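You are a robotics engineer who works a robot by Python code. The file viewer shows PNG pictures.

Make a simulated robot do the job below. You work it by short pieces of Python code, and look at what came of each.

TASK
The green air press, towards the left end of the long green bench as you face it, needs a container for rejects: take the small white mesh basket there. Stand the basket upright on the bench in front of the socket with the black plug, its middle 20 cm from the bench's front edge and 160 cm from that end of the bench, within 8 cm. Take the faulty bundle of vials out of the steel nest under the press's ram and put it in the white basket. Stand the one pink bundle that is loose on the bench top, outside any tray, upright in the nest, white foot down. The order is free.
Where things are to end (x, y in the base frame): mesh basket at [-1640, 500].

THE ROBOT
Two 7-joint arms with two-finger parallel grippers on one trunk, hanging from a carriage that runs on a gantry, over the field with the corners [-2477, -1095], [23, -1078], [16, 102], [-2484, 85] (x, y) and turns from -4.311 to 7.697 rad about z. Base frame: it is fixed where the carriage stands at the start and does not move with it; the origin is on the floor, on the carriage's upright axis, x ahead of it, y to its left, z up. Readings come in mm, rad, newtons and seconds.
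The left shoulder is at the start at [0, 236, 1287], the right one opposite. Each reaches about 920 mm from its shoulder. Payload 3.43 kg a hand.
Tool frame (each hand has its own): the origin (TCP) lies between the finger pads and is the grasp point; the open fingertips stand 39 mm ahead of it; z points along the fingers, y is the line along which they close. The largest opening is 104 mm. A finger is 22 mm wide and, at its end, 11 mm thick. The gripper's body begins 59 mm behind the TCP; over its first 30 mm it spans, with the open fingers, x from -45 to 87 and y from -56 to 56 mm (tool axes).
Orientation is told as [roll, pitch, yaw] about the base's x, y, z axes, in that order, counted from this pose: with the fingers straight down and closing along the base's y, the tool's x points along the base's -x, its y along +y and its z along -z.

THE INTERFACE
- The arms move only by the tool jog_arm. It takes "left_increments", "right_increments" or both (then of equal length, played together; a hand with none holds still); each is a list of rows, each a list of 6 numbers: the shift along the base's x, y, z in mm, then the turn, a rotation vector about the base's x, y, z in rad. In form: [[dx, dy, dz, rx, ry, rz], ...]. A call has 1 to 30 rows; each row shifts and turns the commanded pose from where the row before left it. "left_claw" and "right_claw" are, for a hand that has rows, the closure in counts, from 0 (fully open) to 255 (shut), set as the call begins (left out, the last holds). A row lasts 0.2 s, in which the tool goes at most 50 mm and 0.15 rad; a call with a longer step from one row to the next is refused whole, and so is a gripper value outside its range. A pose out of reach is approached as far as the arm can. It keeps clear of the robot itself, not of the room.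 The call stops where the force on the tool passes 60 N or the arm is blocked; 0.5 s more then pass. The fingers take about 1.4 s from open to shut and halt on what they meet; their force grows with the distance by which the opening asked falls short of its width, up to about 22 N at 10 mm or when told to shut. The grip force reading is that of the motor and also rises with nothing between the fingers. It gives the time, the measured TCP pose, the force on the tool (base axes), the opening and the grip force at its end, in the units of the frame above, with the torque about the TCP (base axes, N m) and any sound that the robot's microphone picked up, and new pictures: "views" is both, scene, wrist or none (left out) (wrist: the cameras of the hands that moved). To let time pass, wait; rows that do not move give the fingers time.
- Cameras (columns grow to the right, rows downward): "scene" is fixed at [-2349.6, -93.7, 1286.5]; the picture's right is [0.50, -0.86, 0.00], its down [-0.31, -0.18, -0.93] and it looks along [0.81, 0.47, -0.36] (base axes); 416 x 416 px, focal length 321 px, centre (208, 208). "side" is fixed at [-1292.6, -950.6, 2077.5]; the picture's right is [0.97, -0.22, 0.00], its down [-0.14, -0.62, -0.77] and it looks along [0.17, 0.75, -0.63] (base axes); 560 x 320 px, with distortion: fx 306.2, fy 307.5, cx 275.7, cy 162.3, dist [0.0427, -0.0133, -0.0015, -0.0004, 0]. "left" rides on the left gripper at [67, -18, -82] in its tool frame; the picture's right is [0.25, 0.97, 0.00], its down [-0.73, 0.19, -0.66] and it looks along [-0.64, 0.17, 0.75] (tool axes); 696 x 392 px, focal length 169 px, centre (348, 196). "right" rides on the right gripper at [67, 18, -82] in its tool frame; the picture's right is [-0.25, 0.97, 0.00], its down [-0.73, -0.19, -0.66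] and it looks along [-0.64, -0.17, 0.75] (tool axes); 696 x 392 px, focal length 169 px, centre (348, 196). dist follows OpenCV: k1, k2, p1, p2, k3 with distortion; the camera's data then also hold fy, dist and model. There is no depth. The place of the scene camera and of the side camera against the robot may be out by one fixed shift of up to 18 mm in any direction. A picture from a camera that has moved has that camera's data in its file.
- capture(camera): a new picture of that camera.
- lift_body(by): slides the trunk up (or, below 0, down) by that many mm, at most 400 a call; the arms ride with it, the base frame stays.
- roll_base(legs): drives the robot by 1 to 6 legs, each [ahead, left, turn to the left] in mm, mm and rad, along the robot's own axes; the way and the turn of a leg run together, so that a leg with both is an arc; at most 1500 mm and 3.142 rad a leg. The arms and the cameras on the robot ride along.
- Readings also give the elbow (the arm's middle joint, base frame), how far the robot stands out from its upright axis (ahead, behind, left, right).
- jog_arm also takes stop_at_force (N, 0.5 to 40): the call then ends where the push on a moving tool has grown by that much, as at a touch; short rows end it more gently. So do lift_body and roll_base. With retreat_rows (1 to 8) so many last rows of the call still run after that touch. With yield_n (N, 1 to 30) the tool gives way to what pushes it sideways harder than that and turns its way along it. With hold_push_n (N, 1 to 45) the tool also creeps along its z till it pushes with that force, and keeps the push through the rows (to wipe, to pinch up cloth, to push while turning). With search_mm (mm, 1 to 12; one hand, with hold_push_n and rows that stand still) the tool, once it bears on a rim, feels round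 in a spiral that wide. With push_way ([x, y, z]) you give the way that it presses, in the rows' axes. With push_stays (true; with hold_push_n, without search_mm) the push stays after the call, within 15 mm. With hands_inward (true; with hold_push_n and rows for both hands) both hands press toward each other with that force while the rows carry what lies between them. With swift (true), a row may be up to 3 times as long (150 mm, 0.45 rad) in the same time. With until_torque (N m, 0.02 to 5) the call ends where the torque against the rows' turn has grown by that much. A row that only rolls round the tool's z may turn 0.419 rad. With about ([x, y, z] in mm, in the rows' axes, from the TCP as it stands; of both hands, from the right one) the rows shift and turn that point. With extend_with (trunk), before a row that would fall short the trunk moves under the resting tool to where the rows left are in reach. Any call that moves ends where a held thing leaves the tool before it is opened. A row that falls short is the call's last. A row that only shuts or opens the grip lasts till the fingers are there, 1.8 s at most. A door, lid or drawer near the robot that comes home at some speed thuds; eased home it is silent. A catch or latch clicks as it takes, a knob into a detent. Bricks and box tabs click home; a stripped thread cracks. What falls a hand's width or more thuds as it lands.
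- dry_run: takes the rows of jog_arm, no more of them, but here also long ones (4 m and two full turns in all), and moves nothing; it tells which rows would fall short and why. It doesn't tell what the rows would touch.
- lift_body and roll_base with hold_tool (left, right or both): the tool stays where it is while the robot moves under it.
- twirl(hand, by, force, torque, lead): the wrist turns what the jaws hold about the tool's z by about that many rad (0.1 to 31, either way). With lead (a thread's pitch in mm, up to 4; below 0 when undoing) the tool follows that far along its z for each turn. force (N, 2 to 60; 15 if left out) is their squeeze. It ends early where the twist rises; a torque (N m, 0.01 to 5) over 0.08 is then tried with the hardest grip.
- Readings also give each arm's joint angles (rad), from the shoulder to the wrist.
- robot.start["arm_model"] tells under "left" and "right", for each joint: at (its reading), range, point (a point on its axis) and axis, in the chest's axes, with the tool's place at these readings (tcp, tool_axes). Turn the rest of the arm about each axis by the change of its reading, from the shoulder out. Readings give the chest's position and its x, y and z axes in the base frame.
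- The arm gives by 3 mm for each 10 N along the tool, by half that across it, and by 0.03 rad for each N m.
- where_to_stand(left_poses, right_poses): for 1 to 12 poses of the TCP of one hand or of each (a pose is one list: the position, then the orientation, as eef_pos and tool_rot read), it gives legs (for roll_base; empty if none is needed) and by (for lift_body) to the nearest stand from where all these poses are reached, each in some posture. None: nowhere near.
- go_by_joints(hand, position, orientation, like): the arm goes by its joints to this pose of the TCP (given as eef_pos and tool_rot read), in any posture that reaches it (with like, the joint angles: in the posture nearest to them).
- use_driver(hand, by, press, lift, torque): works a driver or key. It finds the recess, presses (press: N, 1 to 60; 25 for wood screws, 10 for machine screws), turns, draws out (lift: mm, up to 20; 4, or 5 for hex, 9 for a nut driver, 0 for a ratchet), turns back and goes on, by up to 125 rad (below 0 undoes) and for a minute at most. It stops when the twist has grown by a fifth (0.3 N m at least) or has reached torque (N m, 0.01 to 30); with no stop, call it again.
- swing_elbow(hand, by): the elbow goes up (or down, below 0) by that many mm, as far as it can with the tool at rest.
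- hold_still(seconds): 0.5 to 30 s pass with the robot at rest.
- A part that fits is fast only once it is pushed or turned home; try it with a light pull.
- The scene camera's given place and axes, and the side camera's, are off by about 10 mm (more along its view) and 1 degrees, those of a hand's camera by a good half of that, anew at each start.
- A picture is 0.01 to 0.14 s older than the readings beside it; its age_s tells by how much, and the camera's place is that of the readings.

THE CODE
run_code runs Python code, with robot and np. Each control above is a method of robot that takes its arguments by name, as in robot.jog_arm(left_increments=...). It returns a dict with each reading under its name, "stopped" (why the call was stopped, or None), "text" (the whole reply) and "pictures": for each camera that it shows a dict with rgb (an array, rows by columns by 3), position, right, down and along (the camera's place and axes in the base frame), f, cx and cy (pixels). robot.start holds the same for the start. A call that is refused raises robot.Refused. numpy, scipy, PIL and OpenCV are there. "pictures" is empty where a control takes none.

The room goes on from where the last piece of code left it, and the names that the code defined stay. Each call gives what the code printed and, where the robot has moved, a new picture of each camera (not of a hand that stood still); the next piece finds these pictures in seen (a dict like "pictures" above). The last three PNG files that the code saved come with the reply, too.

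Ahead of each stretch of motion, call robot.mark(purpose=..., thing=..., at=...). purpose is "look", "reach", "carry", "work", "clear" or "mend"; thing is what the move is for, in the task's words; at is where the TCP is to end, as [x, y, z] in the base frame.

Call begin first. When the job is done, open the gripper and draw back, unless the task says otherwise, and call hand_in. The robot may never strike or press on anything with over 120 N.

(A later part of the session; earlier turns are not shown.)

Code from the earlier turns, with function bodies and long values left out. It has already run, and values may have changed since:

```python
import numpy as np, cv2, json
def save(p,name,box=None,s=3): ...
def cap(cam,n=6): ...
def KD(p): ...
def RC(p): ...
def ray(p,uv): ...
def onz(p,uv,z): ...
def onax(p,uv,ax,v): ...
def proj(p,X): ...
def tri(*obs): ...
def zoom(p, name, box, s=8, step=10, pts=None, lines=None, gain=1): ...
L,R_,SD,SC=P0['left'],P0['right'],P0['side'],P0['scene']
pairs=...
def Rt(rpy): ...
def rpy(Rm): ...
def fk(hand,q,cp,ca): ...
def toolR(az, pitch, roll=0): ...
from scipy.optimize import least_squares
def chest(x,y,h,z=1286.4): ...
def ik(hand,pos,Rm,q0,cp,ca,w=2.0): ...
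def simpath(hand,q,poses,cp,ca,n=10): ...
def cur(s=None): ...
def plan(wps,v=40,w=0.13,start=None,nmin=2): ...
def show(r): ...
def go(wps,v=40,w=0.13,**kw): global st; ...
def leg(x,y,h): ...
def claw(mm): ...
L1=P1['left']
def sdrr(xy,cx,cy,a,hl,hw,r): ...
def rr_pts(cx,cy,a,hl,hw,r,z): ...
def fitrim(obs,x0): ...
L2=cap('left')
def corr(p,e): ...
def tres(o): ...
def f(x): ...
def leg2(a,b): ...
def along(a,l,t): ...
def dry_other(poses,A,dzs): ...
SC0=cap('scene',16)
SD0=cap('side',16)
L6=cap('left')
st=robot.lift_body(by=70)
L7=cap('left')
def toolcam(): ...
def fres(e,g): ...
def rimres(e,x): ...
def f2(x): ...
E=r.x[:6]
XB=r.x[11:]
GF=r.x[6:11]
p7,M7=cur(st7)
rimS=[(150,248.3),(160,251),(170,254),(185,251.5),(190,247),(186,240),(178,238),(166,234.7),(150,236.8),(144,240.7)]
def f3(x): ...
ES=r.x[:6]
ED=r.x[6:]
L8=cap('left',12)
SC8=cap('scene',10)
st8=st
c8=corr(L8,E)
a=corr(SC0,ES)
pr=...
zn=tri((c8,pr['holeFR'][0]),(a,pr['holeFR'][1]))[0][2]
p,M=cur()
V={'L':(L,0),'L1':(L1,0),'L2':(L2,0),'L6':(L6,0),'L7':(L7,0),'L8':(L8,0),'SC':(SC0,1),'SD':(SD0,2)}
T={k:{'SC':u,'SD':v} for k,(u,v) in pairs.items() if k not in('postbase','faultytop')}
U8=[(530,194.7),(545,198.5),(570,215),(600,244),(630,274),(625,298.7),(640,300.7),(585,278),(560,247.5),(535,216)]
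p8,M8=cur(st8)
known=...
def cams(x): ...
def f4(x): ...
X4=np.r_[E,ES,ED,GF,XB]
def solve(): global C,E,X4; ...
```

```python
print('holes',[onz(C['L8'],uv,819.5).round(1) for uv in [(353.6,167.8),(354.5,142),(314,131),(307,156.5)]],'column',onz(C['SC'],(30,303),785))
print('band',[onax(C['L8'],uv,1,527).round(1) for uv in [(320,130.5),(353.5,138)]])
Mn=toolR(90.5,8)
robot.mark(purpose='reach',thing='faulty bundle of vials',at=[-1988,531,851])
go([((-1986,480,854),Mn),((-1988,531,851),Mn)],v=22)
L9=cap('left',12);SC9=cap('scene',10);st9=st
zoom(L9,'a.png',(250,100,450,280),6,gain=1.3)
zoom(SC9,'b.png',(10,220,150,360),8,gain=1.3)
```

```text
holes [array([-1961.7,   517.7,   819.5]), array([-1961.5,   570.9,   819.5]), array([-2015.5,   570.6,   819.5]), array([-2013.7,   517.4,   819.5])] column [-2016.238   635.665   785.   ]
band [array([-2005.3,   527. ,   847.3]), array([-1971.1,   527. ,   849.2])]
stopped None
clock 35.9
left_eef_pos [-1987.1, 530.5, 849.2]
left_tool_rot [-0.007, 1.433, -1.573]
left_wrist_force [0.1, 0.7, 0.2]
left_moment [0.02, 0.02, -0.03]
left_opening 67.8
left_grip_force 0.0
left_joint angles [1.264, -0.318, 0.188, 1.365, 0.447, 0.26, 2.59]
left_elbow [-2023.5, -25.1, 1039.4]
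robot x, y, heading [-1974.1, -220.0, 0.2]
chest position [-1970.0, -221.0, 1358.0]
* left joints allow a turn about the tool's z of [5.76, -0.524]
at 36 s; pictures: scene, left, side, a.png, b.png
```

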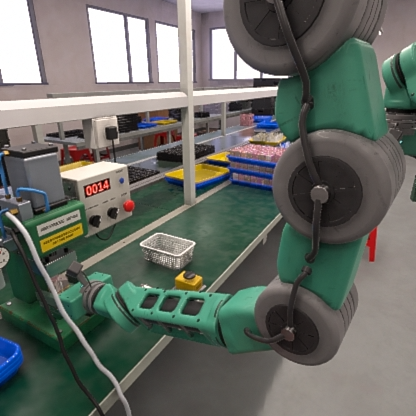

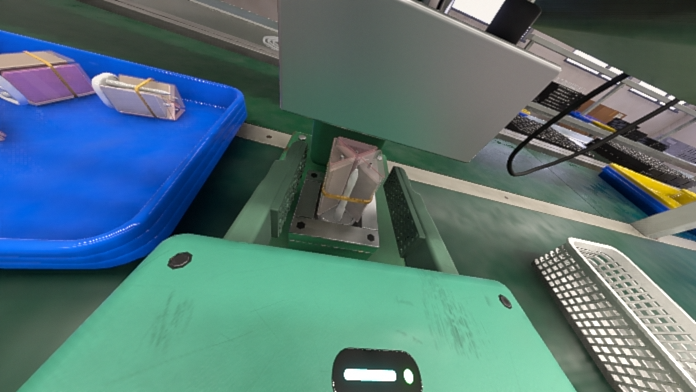

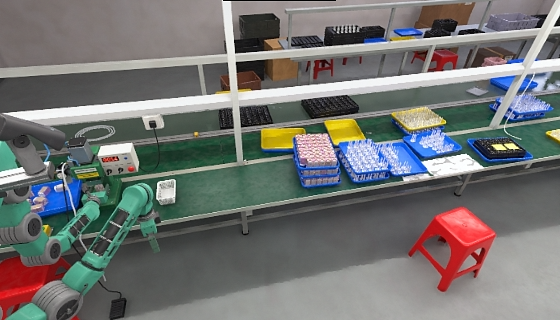

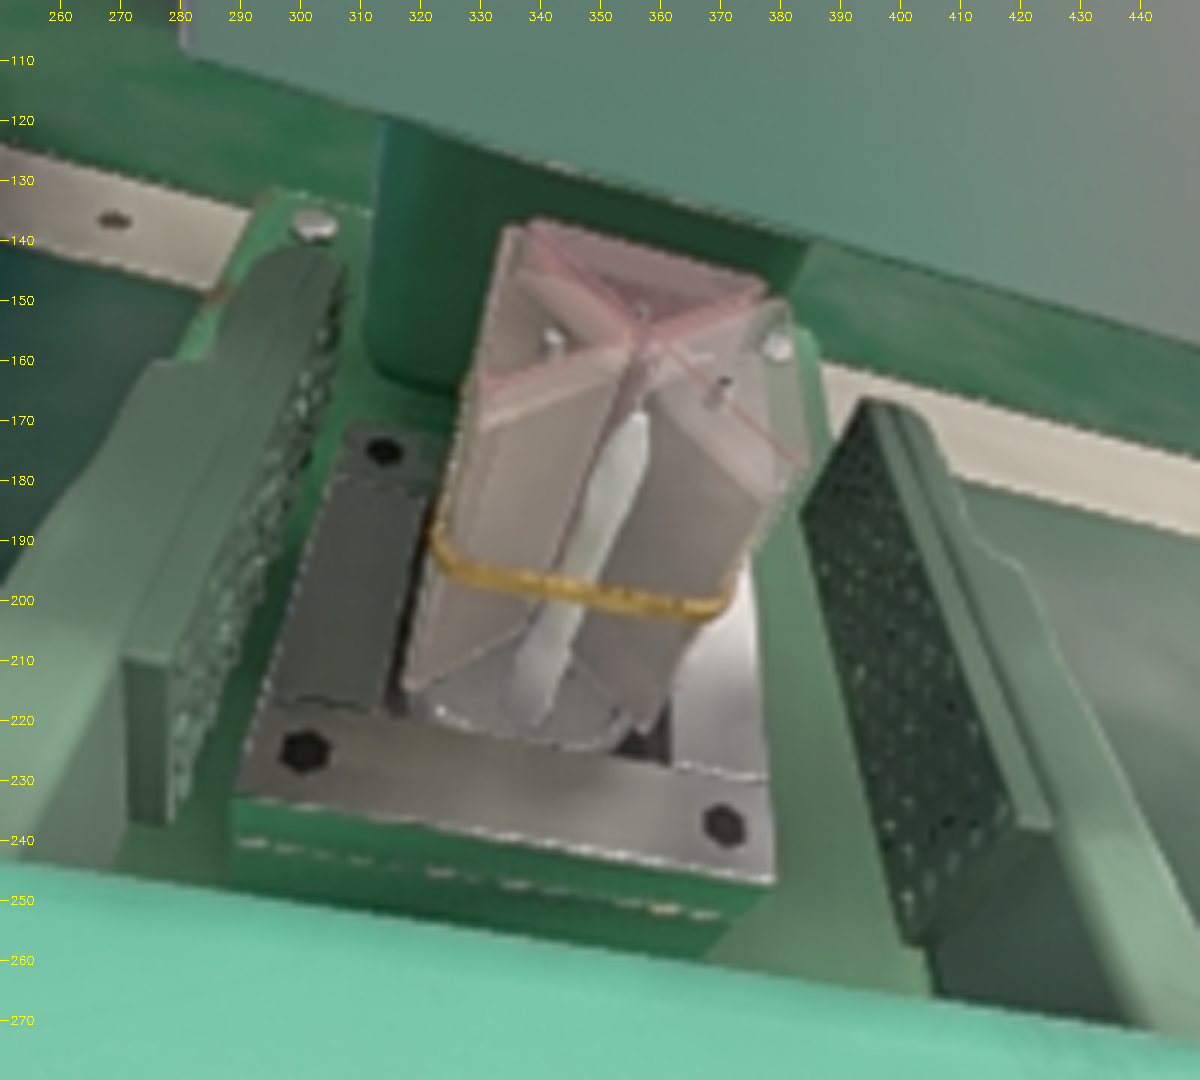

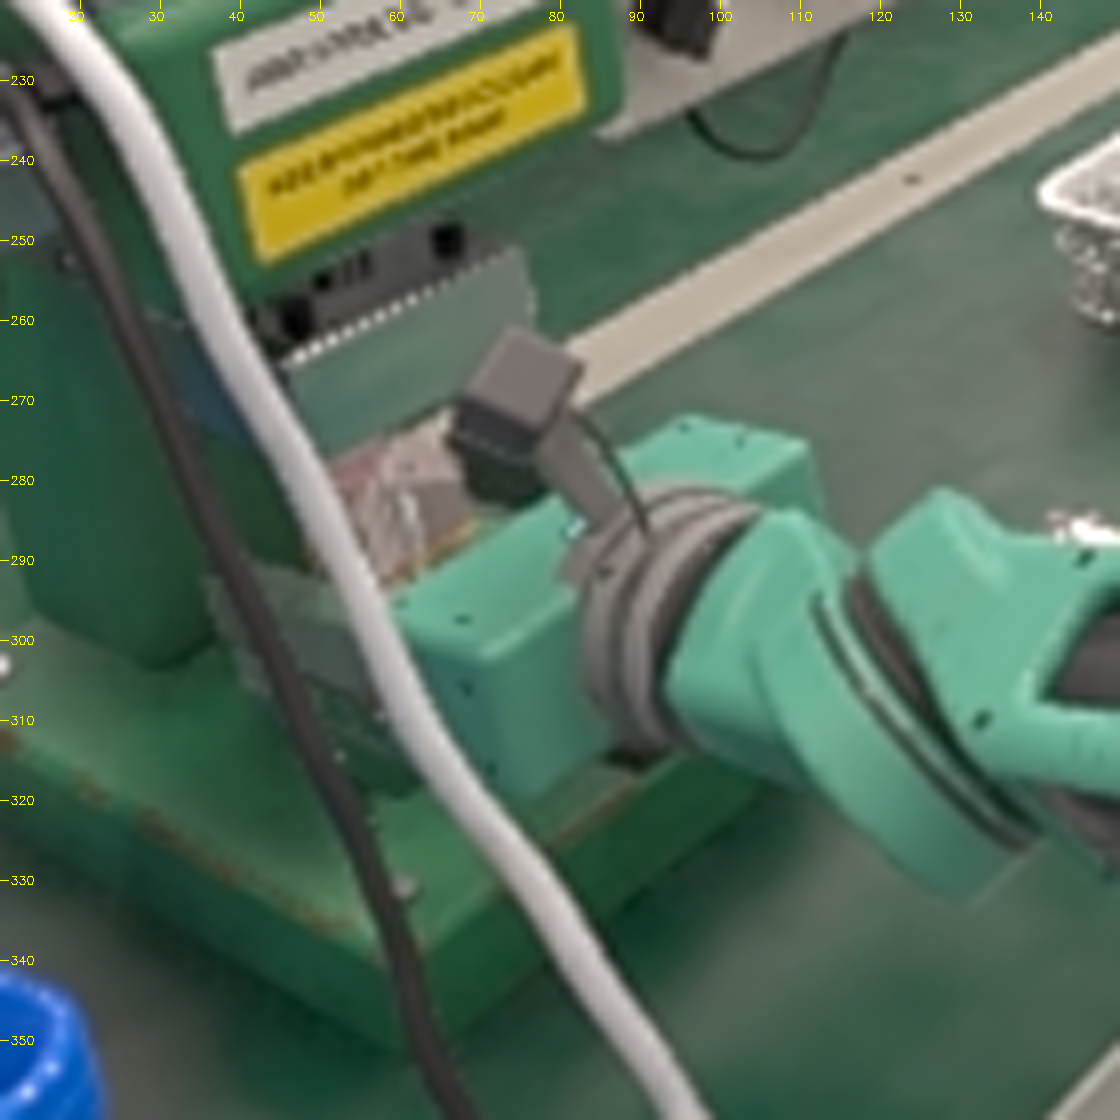

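```python
V['L9']=(L9,0)
T['holeFR']['L9']=(370.7,237.4);T['nestFR']['L9']=(379,247);T['boltBL']['L9']=(302.3,137.7);T['boltBR']['L9']=(379.6,157.8)
T['holeBL']={'L8':(314,131),'L9':(314,175.2)};T['dot2']={'L8':(276.2,115.5),'L9':(269,136.6)}
T['ramBL']={'L8':(299.3,60),'L9':(280.5,109)};T['ramBR']['L9']=(469,162);T['ramTR']['L9']=(561,68)
T['ftop']={'L8':(342,105.5),'L9':(357,156.5)}
solve()
c9=C['L9'];zn=tres([(C[n],uv) for n,uv in T['holeFR'].items()])[0][2]
print('holes',[onz(c9,uv,zn).round(1) for uv in [(370.7,237.4),(300.7,225.2),(314,175.2)]])
print('pocket',[onz(c9,uv,zn).round(1) for uv in [(313.7,219),(361.7,227),(321.5,182)]])
zt=tres([(C[n],uv) for n,uv in T['ftop'].items()])[0][2]
print('top',[onz(c9,uv,zt).round(1) for uv in [(328,166),(384.5,177.5),(380,150),(334,137.5)]])
```

```text
[    0.013    -0.011     0.023    -1.34     -1.214    -3.853     0.007    -0.008    -0.001   -24.318    -7.907    -9.453    -0.008    -0.008
     0.005    -9.629   -18.112    -8.352    10.176    40.79    -27.22    -10.345     0.943   810.933    78.279    50.003   685.475   652.343
    -0.137 -1629.356   497.359     1.586 -1630.081   497.611     1.555   688.883   637.136    -0.163] 0.8289863591123002
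stop [-1775.9   505.1   989.4] 0.1
blue [-1784.8   514.5  1060. ] 0.0
knob2 [-1831.2   509.5   985.9] 0.4
knob1 [-1888.9   508.9   985.9] 0.3
boltFR [-1927.6   482.1   787.3] 0.7
boltFL [-2042.1   485.1   788.2] 0.9
baseFRtop [-1913.4   463.9   785.4] 0.1
rail dot [-1608.5   712.7   750.6] 0.3
pinktop [-1855.5   400.3   808.7] 0.7
blackbtn [-1725.6   349.9   796.1] 0.1
yelBL [-2038.3   494.1   976.9] 0.1
yelTR [-1936.9   495.8  1004.7] 0.0
boxTR [-1752.5   522.8  1094.2] 0.4
plug [-1638.5   683.7  1150.8] 0.3
nestFR [-1954.    511.6   818. ] 0.5
holeFR [-1961.3   517.7   819.4] 0.3
ramTR [-1951.2   515.5   933.6] 1.1
ramBR [-1950.6   514.6   901.2] 0.5
bandR [-1970.4   531.4   846.9] 0.9
boltBL [-2045.4   670.8   788.9] 0.9
plate [-1691.1   315.9   749.3] 0.0
paper [449.4 479.5 750.8] 1.5
boltBR [-1928.8   672.9   789.4] 1.1
postFL [-1173.5   698.5   752.9] 0.4
holeBL [-2014.5   568.7   820.4] 0.4
dot2 [-2104.2   703.1   751.4] 0.2
ramBL [-2024.3   510.2   902.3] 0.8
ftop [-1989.2   542.    870.4] 0.1
holes [array([-1961. ,   517.7,   819.4]), array([-2014.2,   517.3,   819.4]), array([-2014.3,   569.8,   819.4])]
pocket [array([-2006.2,   524.3,   819.4]), array([-1968.3,   525.3,   819.4]), array([-2006.4,   563.6,   819.4])]
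top [array([-2005.2,   526.9,   870.4]), array([-1972.3,   529.1,   870.4]), array([-1972.9,   556.2,   870.4]), array([-2005. ,   555.7,   870.4])]
at 36 s; pictures: none, as the robot has not moved
```

```python
st=robot.jog_arm(left_increments=[[0]*6],left_claw=claw(26));show(st)
L10=cap('left',8);st10=st
if 28<st['left_opening']<40:
    robot.mark(purpose='carry',thing='faulty bundle of vials',at=[-1987,530.5,867.5])
    st=robot.jog_arm(left_increments=[[0,0,4.5,0,0,0]]*4,stop_at_force=6);show(st)
L11=cap('left',8);SC11=cap('scene',8);st11=st
zoom(L11,'a.png',(250,100,450,280),6,gain=1.3)
zoom(SC11,'b.png',(10,220,150,360),8,gain=1.3)
```

```text
stopped None
clock 37.0
left_eef_pos [-1986.9, 529.7, 850.6]
left_tool_rot [-0.007, 1.433, -1.564]
left_wrist_force [-0.5, 1.0, 0.2]
left_moment [-0.02, -0.03, -0.01]
left_opening 35.3
left_grip_force 17.8
left_joint angles [1.257, -0.326, 0.202, 1.36, 0.497, 0.265, 2.539]
left_elbow [-2020.6, -27.0, 1039.5]
robot x, y, heading [-1974.1, -220.0, 0.2]
chest position [-1970.0, -221.0, 1358.0]
* left_mean force [0.08, -0.16, 0.0]
* right_mean force [-0.13, -0.09, -0.08]
* left joints allow a turn about the tool's z of [5.76, -0.524]
stopped None
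clock 38.3
left_eef_pos [-1986.4, 529.5, 869.1]
left_tool_rot [-0.007, 1.433, -1.564]
left_wrist_force [0.7, 0.5, -0.5]
left_moment [-0.02, -0.04, 0.05]
left_opening 35.3
left_grip_force 17.4
left_joint angles [1.258, -0.38, 0.267, 1.393, 0.627, 0.222, 2.429]
left_elbow [-2022.1, -28.7, 1045.0]
robot x, y, heading [-1974.1, -220.0, 0.2]
chest position [-1970.1, -221.1, 1358.0]
* left joints allow a turn about the tool's z of [5.76, -0.524]
at 38 s; pictures: scene, left, side, a.png, b.png
```

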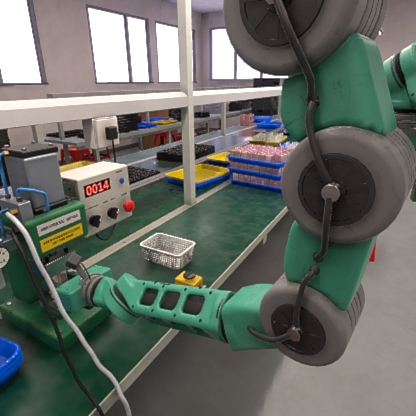

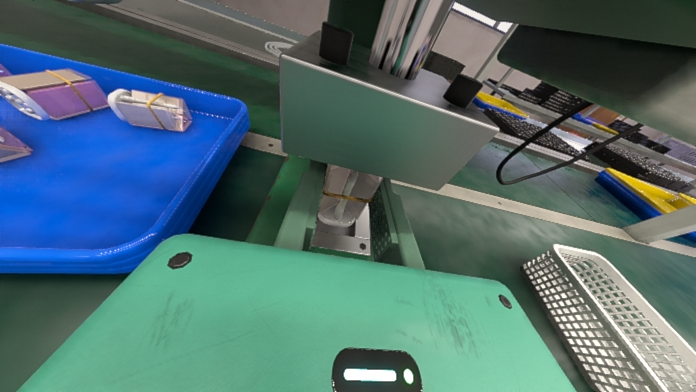

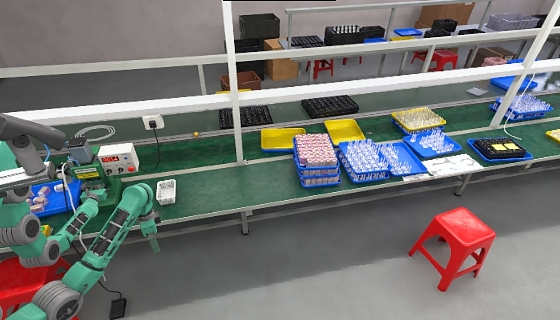

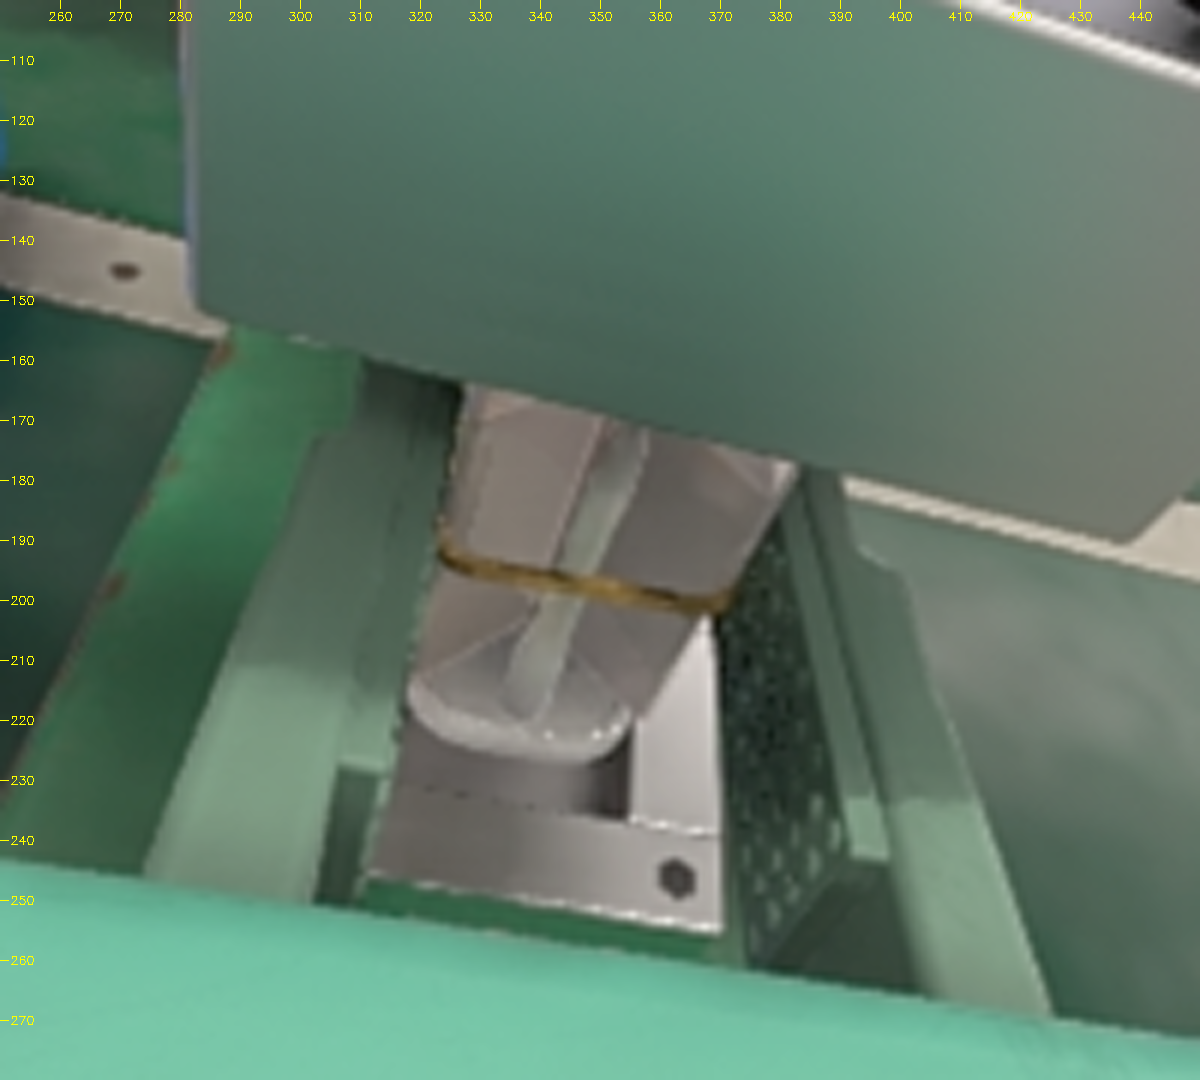

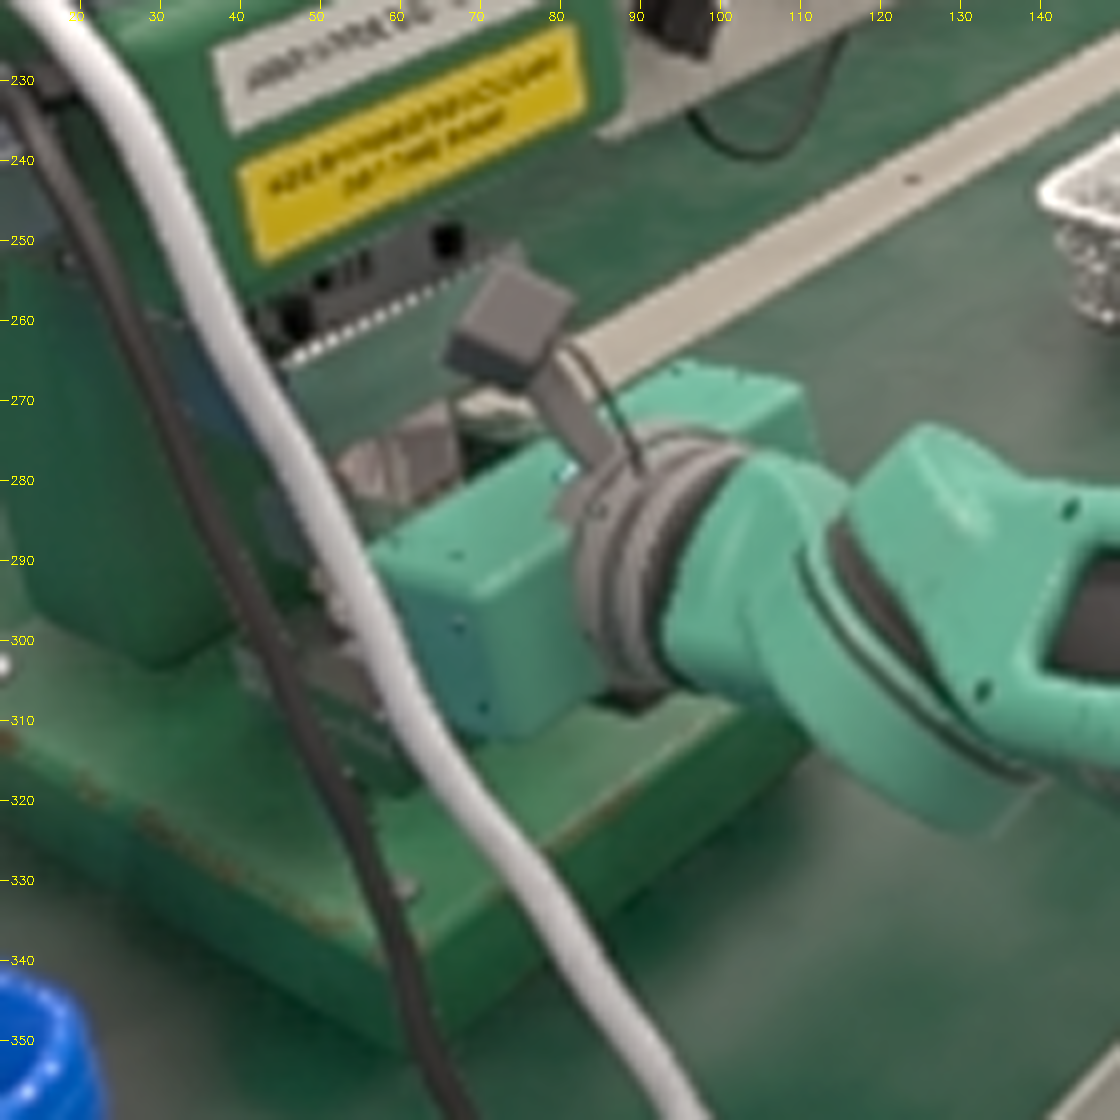

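```python
zf=onax(corr(L11,E),(340,226.5),1,527)[2];print('foot z',zf)
Md=toolR(90.8,81)
wps=[((-1984,485,870),toolR(90.5,8)),((-1950,440,878),toolR(90.5,10)),((-1830,425,892),toolR(90.5,28)),((-1690,440,892),toolR(90.5,60)),((-1629.5,480,870),Md)]
rows=plan(wps);print(len(rows))
d=robot.dry_run(left_increments=rows+[[0,5,-78,0,0,0]])['text'];print(d)
if zf>823 and d.startswith('every'):
    robot.mark(purpose='carry',thing='faulty bundle of vials',at=[-1629.5,485,796])
    go(wps)
    L12=cap('left',8);SC12=cap('scene',8);st12=st
    zoom(corr(L12,E),'a.png',(230,60,470,280),5,lines=[rr_pts(*X4[29:32],X4[24],X4[25],14,X4[23])])
    zoom(SC12,'b.png',(100,140,260,320),6)
```

```text
foot z 829.0119324683866
15
every row is in reach
stopped None
clock 41.7
left_eef_pos [-1630.7, 480.0, 869.3]
left_tool_rot [0.003, 0.154, -1.559]
left_wrist_force [-1.3, -0.6, -0.8]
left_moment [0.01, 0.0, 0.0]
left_opening 35.3
left_grip_force 17.8
left_joint angles [0.642, 0.351, 0.759, 0.321, 2.573, 1.567, 0.295]
left_elbow [-1873.7, 172.3, 1171.5]
robot x, y, heading [-1974.2, -220.0, 0.2]
chest position [-1971.2, -220.7, 1361.0]
* left joints allow a turn about the tool's z of [3.316, -2.793]
at 42 s; pictures: scene, left, side, a.png, b.png
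```

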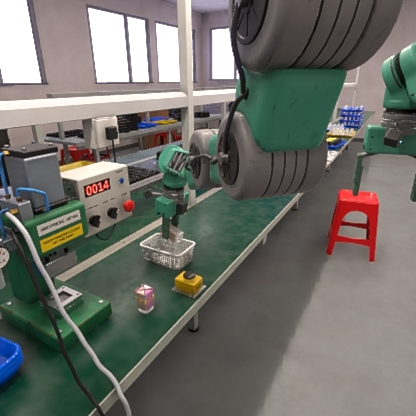

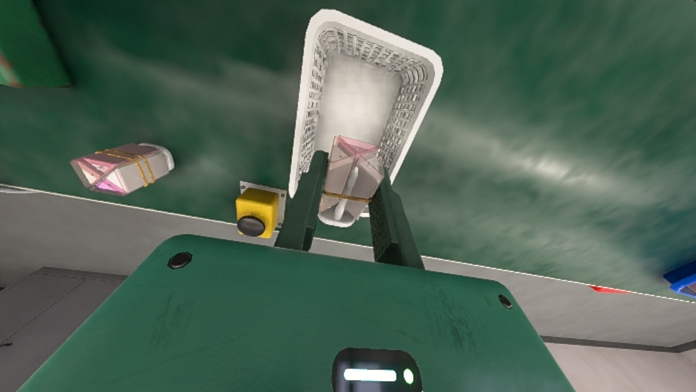

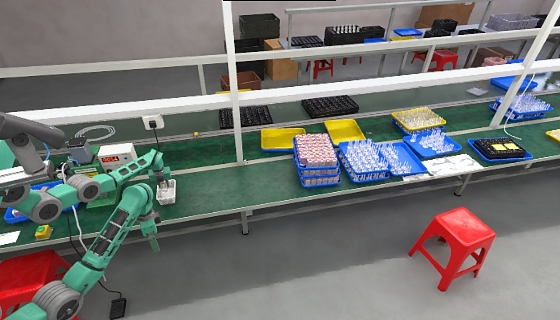

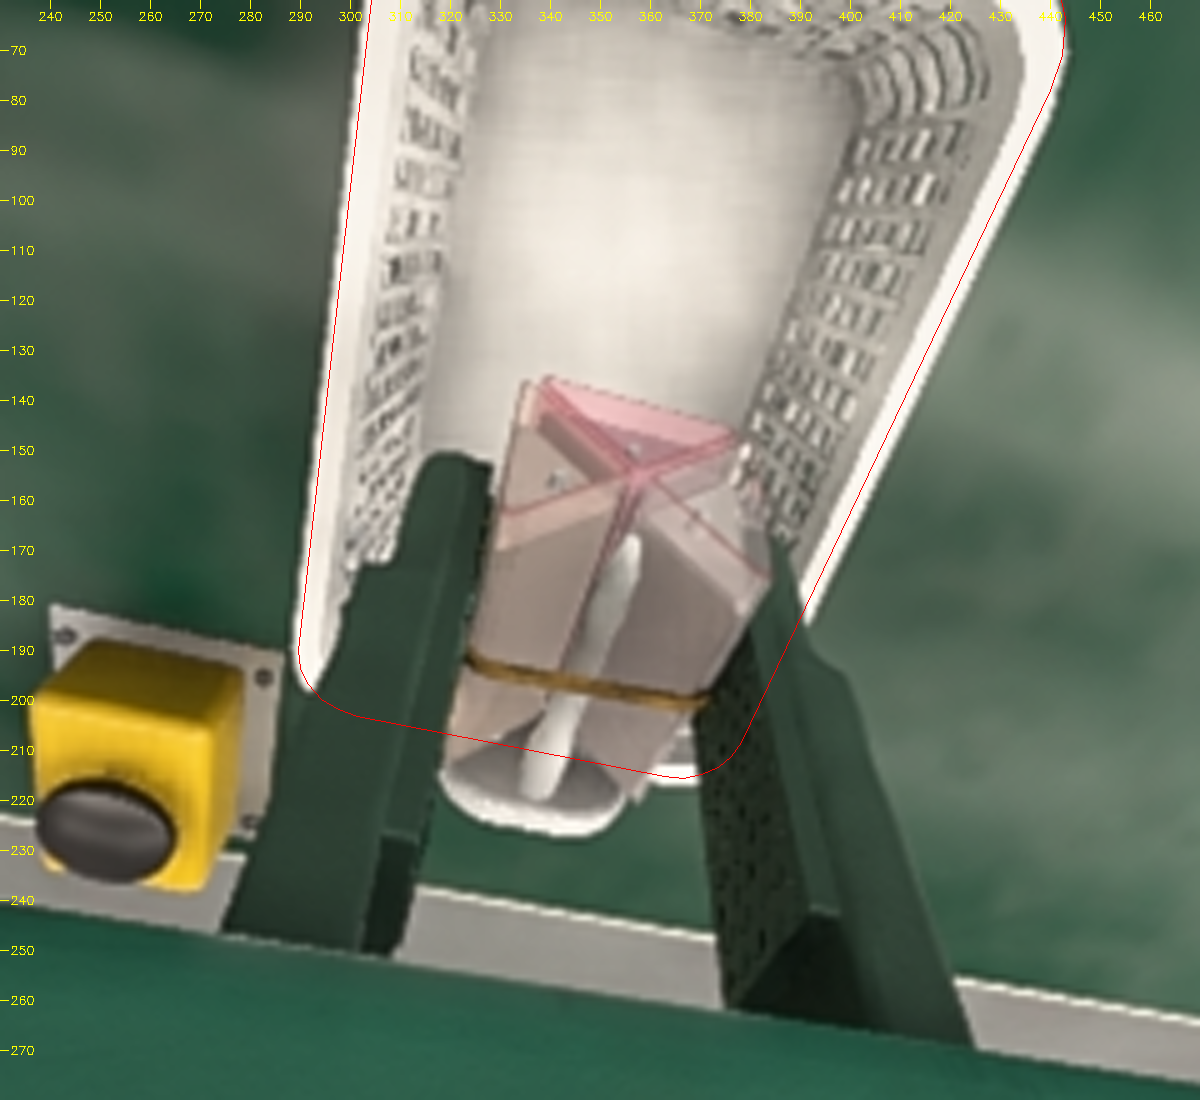

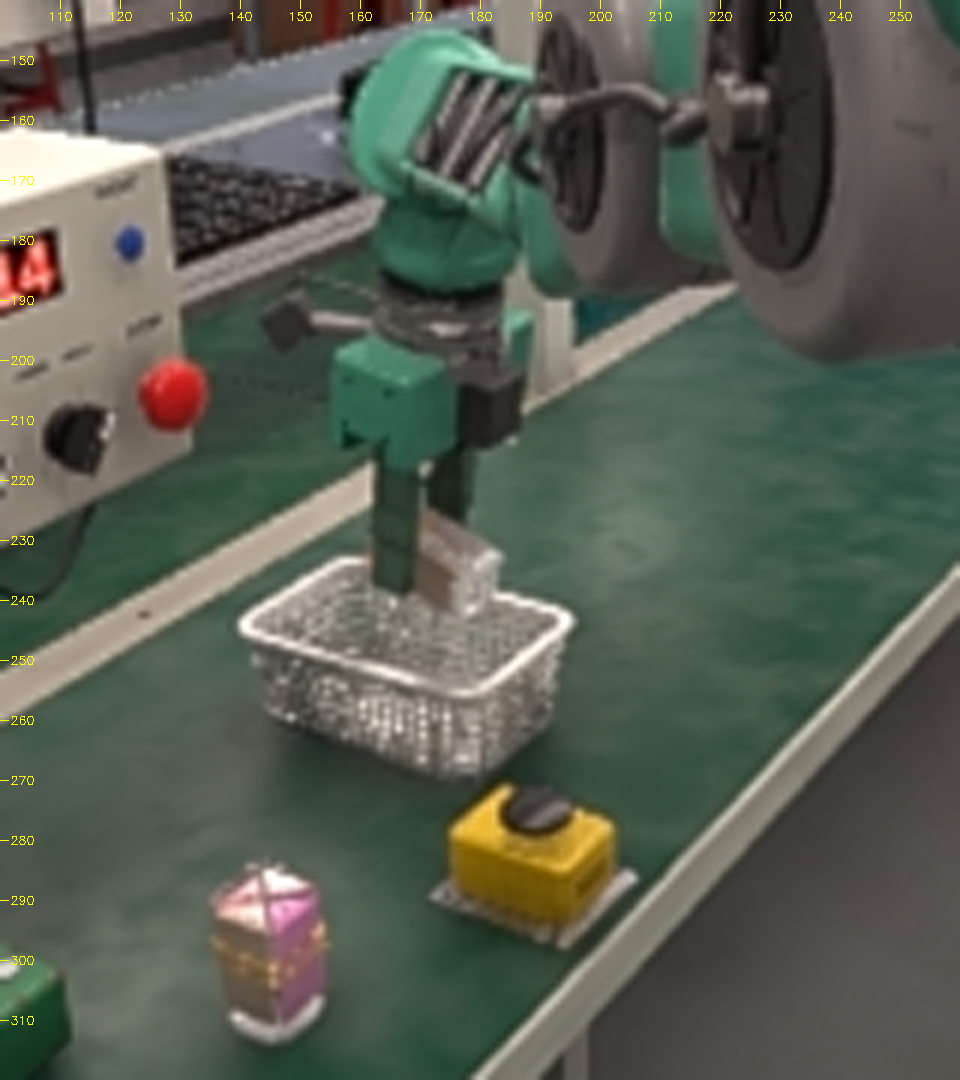

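```python
robot.mark(purpose='carry',thing='faulty bundle of vials',at=[-1629.5,484,795])
go([((-1629.2,484,803),Md)],v=28)
if st['stopped'] is None:
    st=robot.jog_arm(left_increments=[[0,0,-2.5,0,0,0]]*5,stop_at_force=2.5);show(st)
L13=cap('left',8);st13=st
zoom(L13,'a.png',(230,60,470,280),5)
zoom(L12,'b.png',(55,125,195,215),9,gain=1.2)
zoom(L13,'c.png',(0,140,190,260),7,gain=1.2)
```

```text
stopped None
clock 42.9
left_eef_pos [-1628.9, 484.3, 803.8]
left_tool_rot [0.002, 0.157, -1.559]
left_wrist_force [-0.4, -0.2, -1.4]
left_moment [-0.02, -0.01, 0.01]
left_opening 35.3
left_grip_force 17.2
left_joint angles [0.642, 0.531, 0.482, 0.26, 2.642, 1.367, 0.391]
left_elbow [-1859.9, 192.9, 1161.3]
robot x, y, heading [-1974.2, -220.0, 0.2]
chest position [-1970.1, -221.1, 1355.9]
* left joints allow a turn about the tool's z of [3.316, -2.618]
stopped stopped in row 5 (left hand): the force on the tool changed by as much as was asked; the commanded pose now lies on the row's line, as far along as the tool got
clock 44.5
left_eef_pos [-1627.9, 485.7, 795.0]
left_tool_rot [0.002, 0.155, -1.559]
left_wrist_force [0.1, -1.4, 0.6]
left_moment [-0.05, 0.02, 0.01]
left_opening 35.3
left_grip_force 17.8
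left_joint angles [0.644, 0.572, 0.424, 0.251, 2.653, 1.335, 0.403]
left_elbow [-1855.3, 191.2, 1165.0]
robot x, y, heading [-1974.1, -220.0, 0.2]
chest position [-1970.0, -221.0, 1355.8]
* left joints allow a turn about the tool's z of [3.316, -2.618]
* stopped in row 5 (left hand) the force on the tool changed by as much as was asked; the commanded pose now lies on the row's line, as far along as the tool got
at 45 s; pictures: scene, left, side, a.png, b.png, c.png
```

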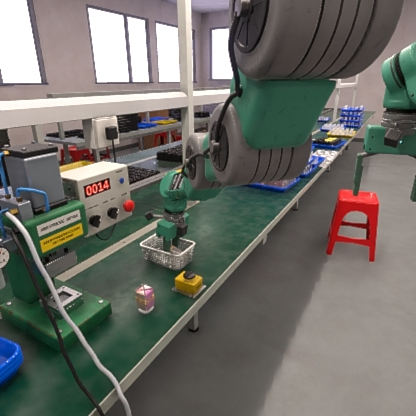

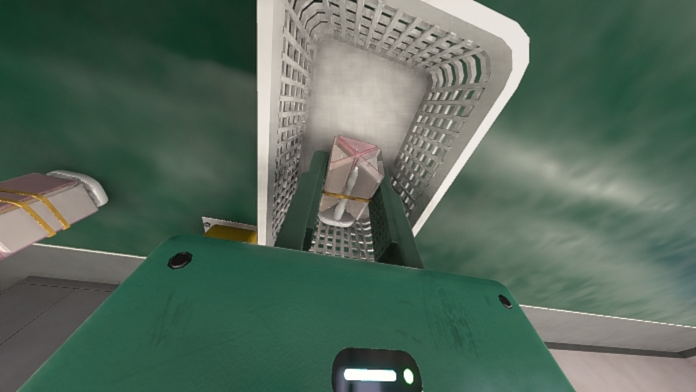

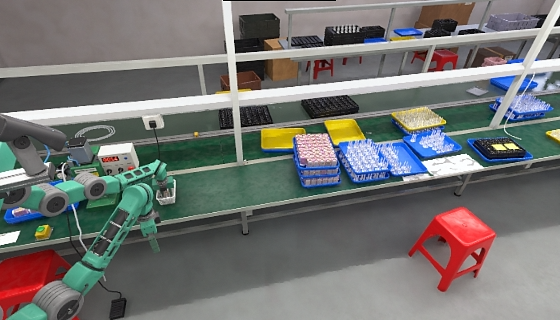

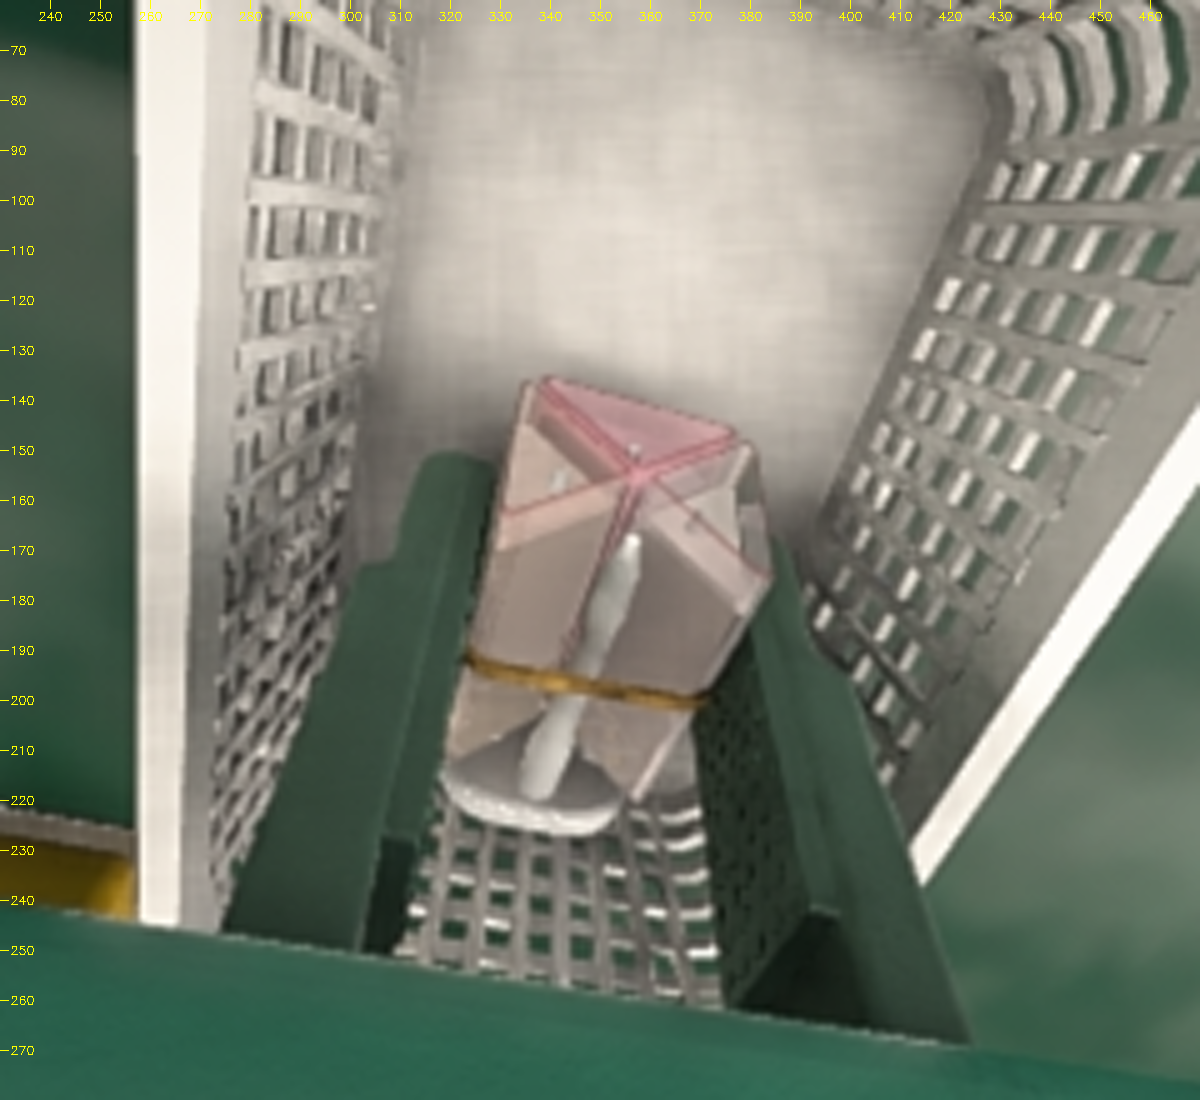

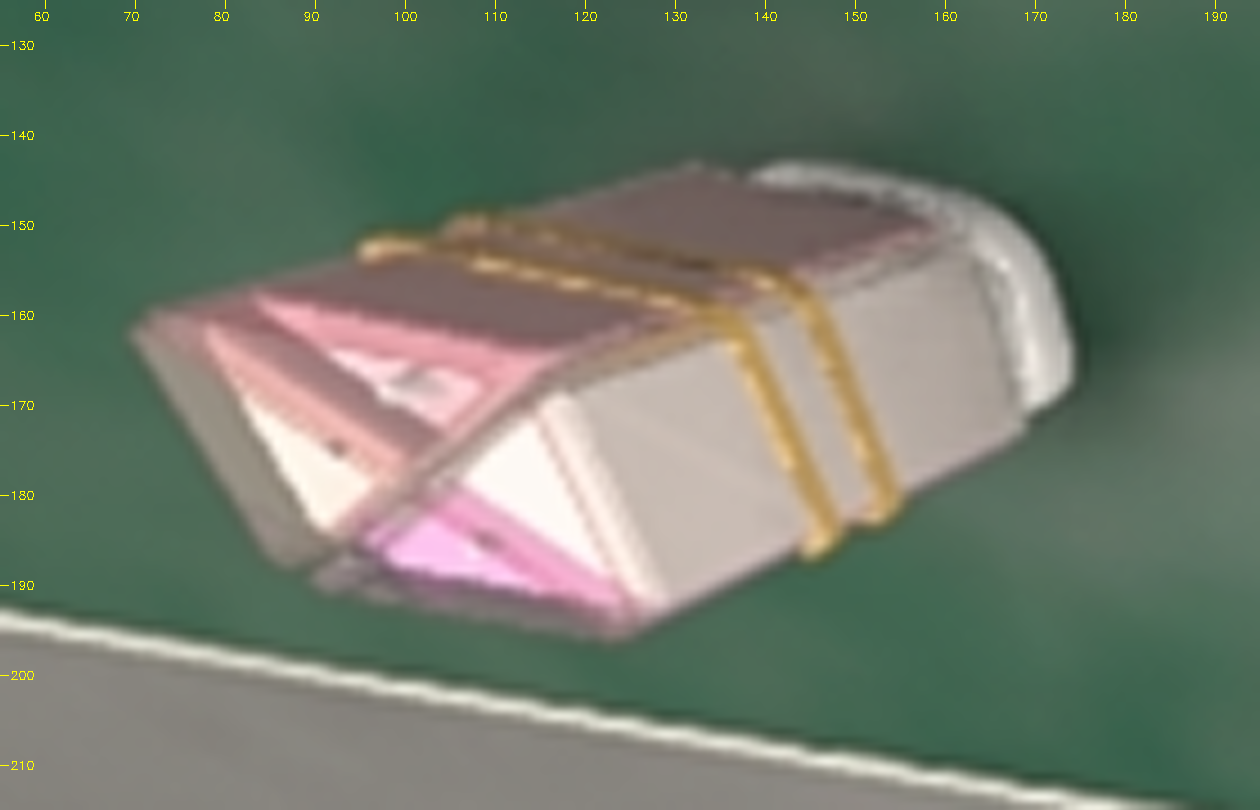

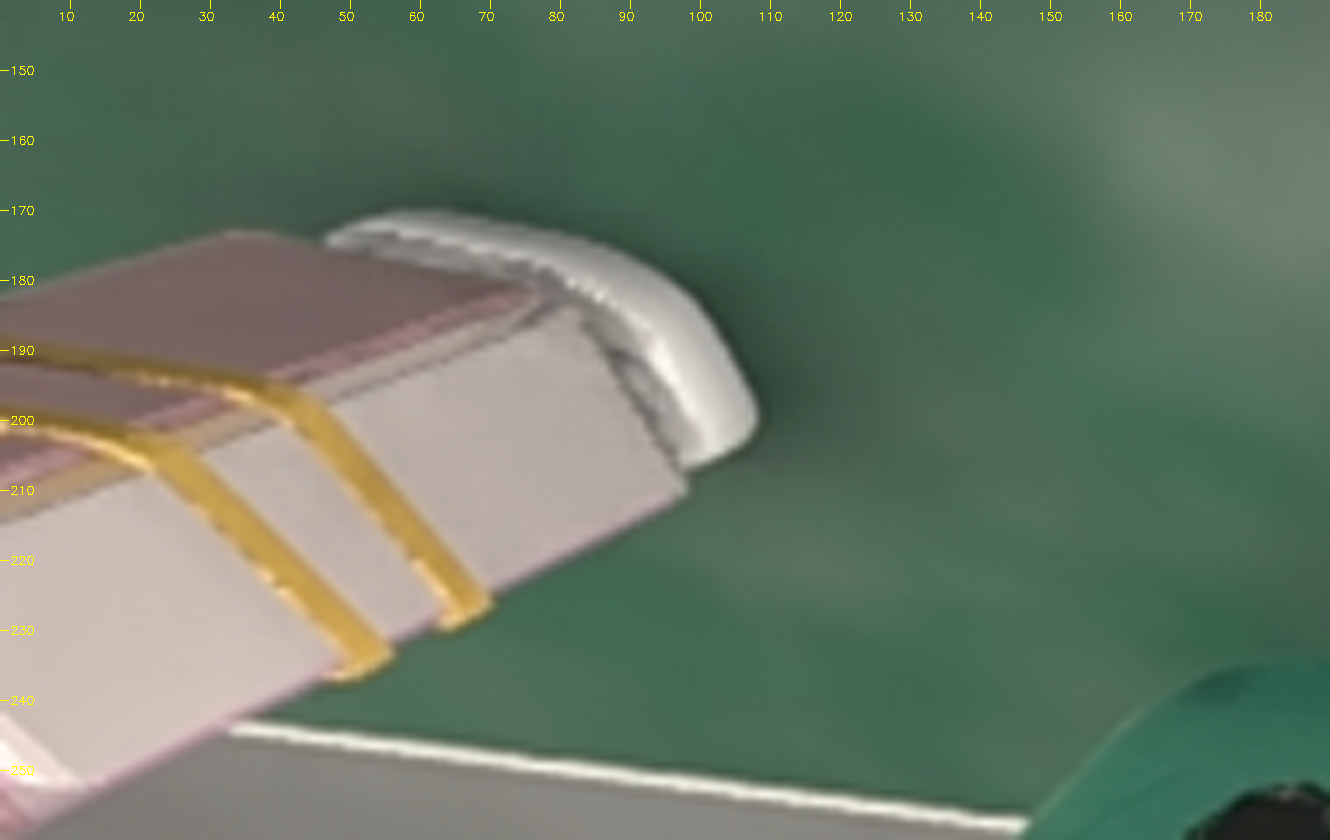

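```python
robot.mark(purpose='clear',thing='faulty bundle of vials',at=[-1628,486,795])
st=robot.jog_arm(left_increments=[[0]*6],left_claw=claw(46));show(st)
L14=cap('left',8);zoom(L14,'a.png',(230,60,470,280),4)
V['L12']=(L12,0);V['L13']=(L13,0)
T['pinktop']['L12']=(100.5,177.5)
T['plateBL']={'L12':(240,180.7),'L13':(201.5,216.5),'SC':(171.5,289.3)}
T['plateBR']={'L12':(286.8,190.7),'L7':(315.7,55),'L6':(316.3,63.7)}
T['pinkb']={'L12':(169,172.3),'L13':(98.3,210)}
T['baseFRtop']['L12']=(17,85)
del T['baseFRtop']['L12']
solve()
c=C['L12'];zt=tres([(C[n],uv) for n,uv in T['pinktop'].items()])[0][2]
Q=np.array([onz(c,uv,zt) for uv in [(70,160.5),(113,167),(125,196),(87.5,190)]]);print(Q.round(1),Q.mean(0))
for i in range(4):
    d=Q[(i+1)%4]-Q[i];print(np.linalg.norm(d).round(1),np.degrees(np.arctan2(d[1],d[0])).round(1))
for cc,u,v in [(C['L12'],(109,154),(130,158.7)),(C['L12'],(137,163),(146.5,183)),(C['L13'],(27,207),(52,231)),(C['L13'],(36,173),(72,180))]:
    d=onz(cc,v,780)-onz(cc,u,780);print(np.degrees(np.arctan2(d[1],d[0])).round(1))
```

```text
stopped None
clock 45.3
left_eef_pos [-1628.2, 485.5, 794.7]
left_tool_rot [0.003, 0.156, -1.551]
left_wrist_force [0.4, 0.2, 0.2]
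left_moment [-0.01, 0.03, -0.01]
left_opening 45.5
left_grip_force 0.1
left_joint angles [0.644, 0.574, 0.421, 0.251, 2.651, 1.337, 0.412]
left_elbow [-1855.3, 191.2, 1165.0]
robot x, y, heading [-1974.1, -220.0, 0.2]
chest position [-1970.0, -221.0, 1355.9]
* left_mean force [0.25, 0.08, 0.12]
* right_mean force [-0.3, -0.23, 0.22]
* left joints allow a turn about the tool's z of [3.316, -2.618]
[    0.011    -0.009     0.023    -1.111    -0.645    -4.679     0.007    -0.006    -0.003   -21.334    -7.921   -10.301    -0.009    -0.007
     0.005    -5.835   -16.85     -9.351    10.198    40.59    -27.88    -10.353     1.086   810.767    78.594    50.254   685.514   652.176
    -0.137 -1629.256   497.52      1.585 -1629.615   498.448     1.553   689.763   636.494    -0.164] 0.8959891225534999
stop [-1775.8   504.1   989.7] 0.2
blue [-1784.7   513.4  1060.4] 0.1
knob2 [-1831.2   508.5   986.2] 0.4
knob1 [-1888.9   507.8   986.3] 0.4
boltFR [-1927.8   481.4   787.4] 0.9
boltFL [-2042.4   484.2   788.4] 0.8
baseFRtop [-1913.5   463.1   785.4] 0.0
rail dot [-1608.7   712.6   750.5] 0.2
pinktop [-1855.6   398.3   809.7] 0.8
blackbtn [-1725.5   349.2   795.9] 0.1
yelBL [-2038.5   492.8   977.4] 0.0
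yelTR [-1936.9   494.6  1005.1] 0.1
boxTR [-1752.3   521.7  1094.6] 0.4
plug [-1638.4   682.9  1151.4] 0.2
nestFR [-1954.2   510.8   818.4] 0.6
holeFR [-1961.6   516.9   819.8] 0.5
ramTR [-1951.3   514.5   934. ] 1.6
ramBR [-1950.9   513.5   901.7] 0.7
bandR [-1970.7   530.5   847.4] 1.0
boltBL [-2046.    670.2   789.6] 1.0
plate [-1691.6   315.1   749.5] 0.1
paper [448.6 479.4 751.2] 1.4
boltBR [-1929.3   672.1   790. ] 1.1
postFL [-1171.2   700.7   751.7] 0.4
holeBL [-2014.8   567.4   821.4] 0.5
dot2 [-2104.7   701.7   752.8] 0.2
ramBL [-2024.3   508.8   902.9] 1.2
ftop [-1989.5   540.4   871.3] 0.2
plateBL [-1757.1   390.5   751.7] 1.1
plateBR [-1693.9   391.8   753.9] 3.6
pinkb [-1840.5   382.5   757.4] 0.8
[[-1873.4   410.4   809.7]
 [-1840.1   413.2   809.7]
 [-1842.1   378.8   809.7]
 [-1874.1   377.6   809.7]] [-1857.45    394.981   809.704]
33.4 4.7
34.5 -93.3
32.0 -177.9
32.9 88.8
-0.5
-86.2
-84.2
-0.6
at 45 s; pictures: scene, left, side, a.png
```

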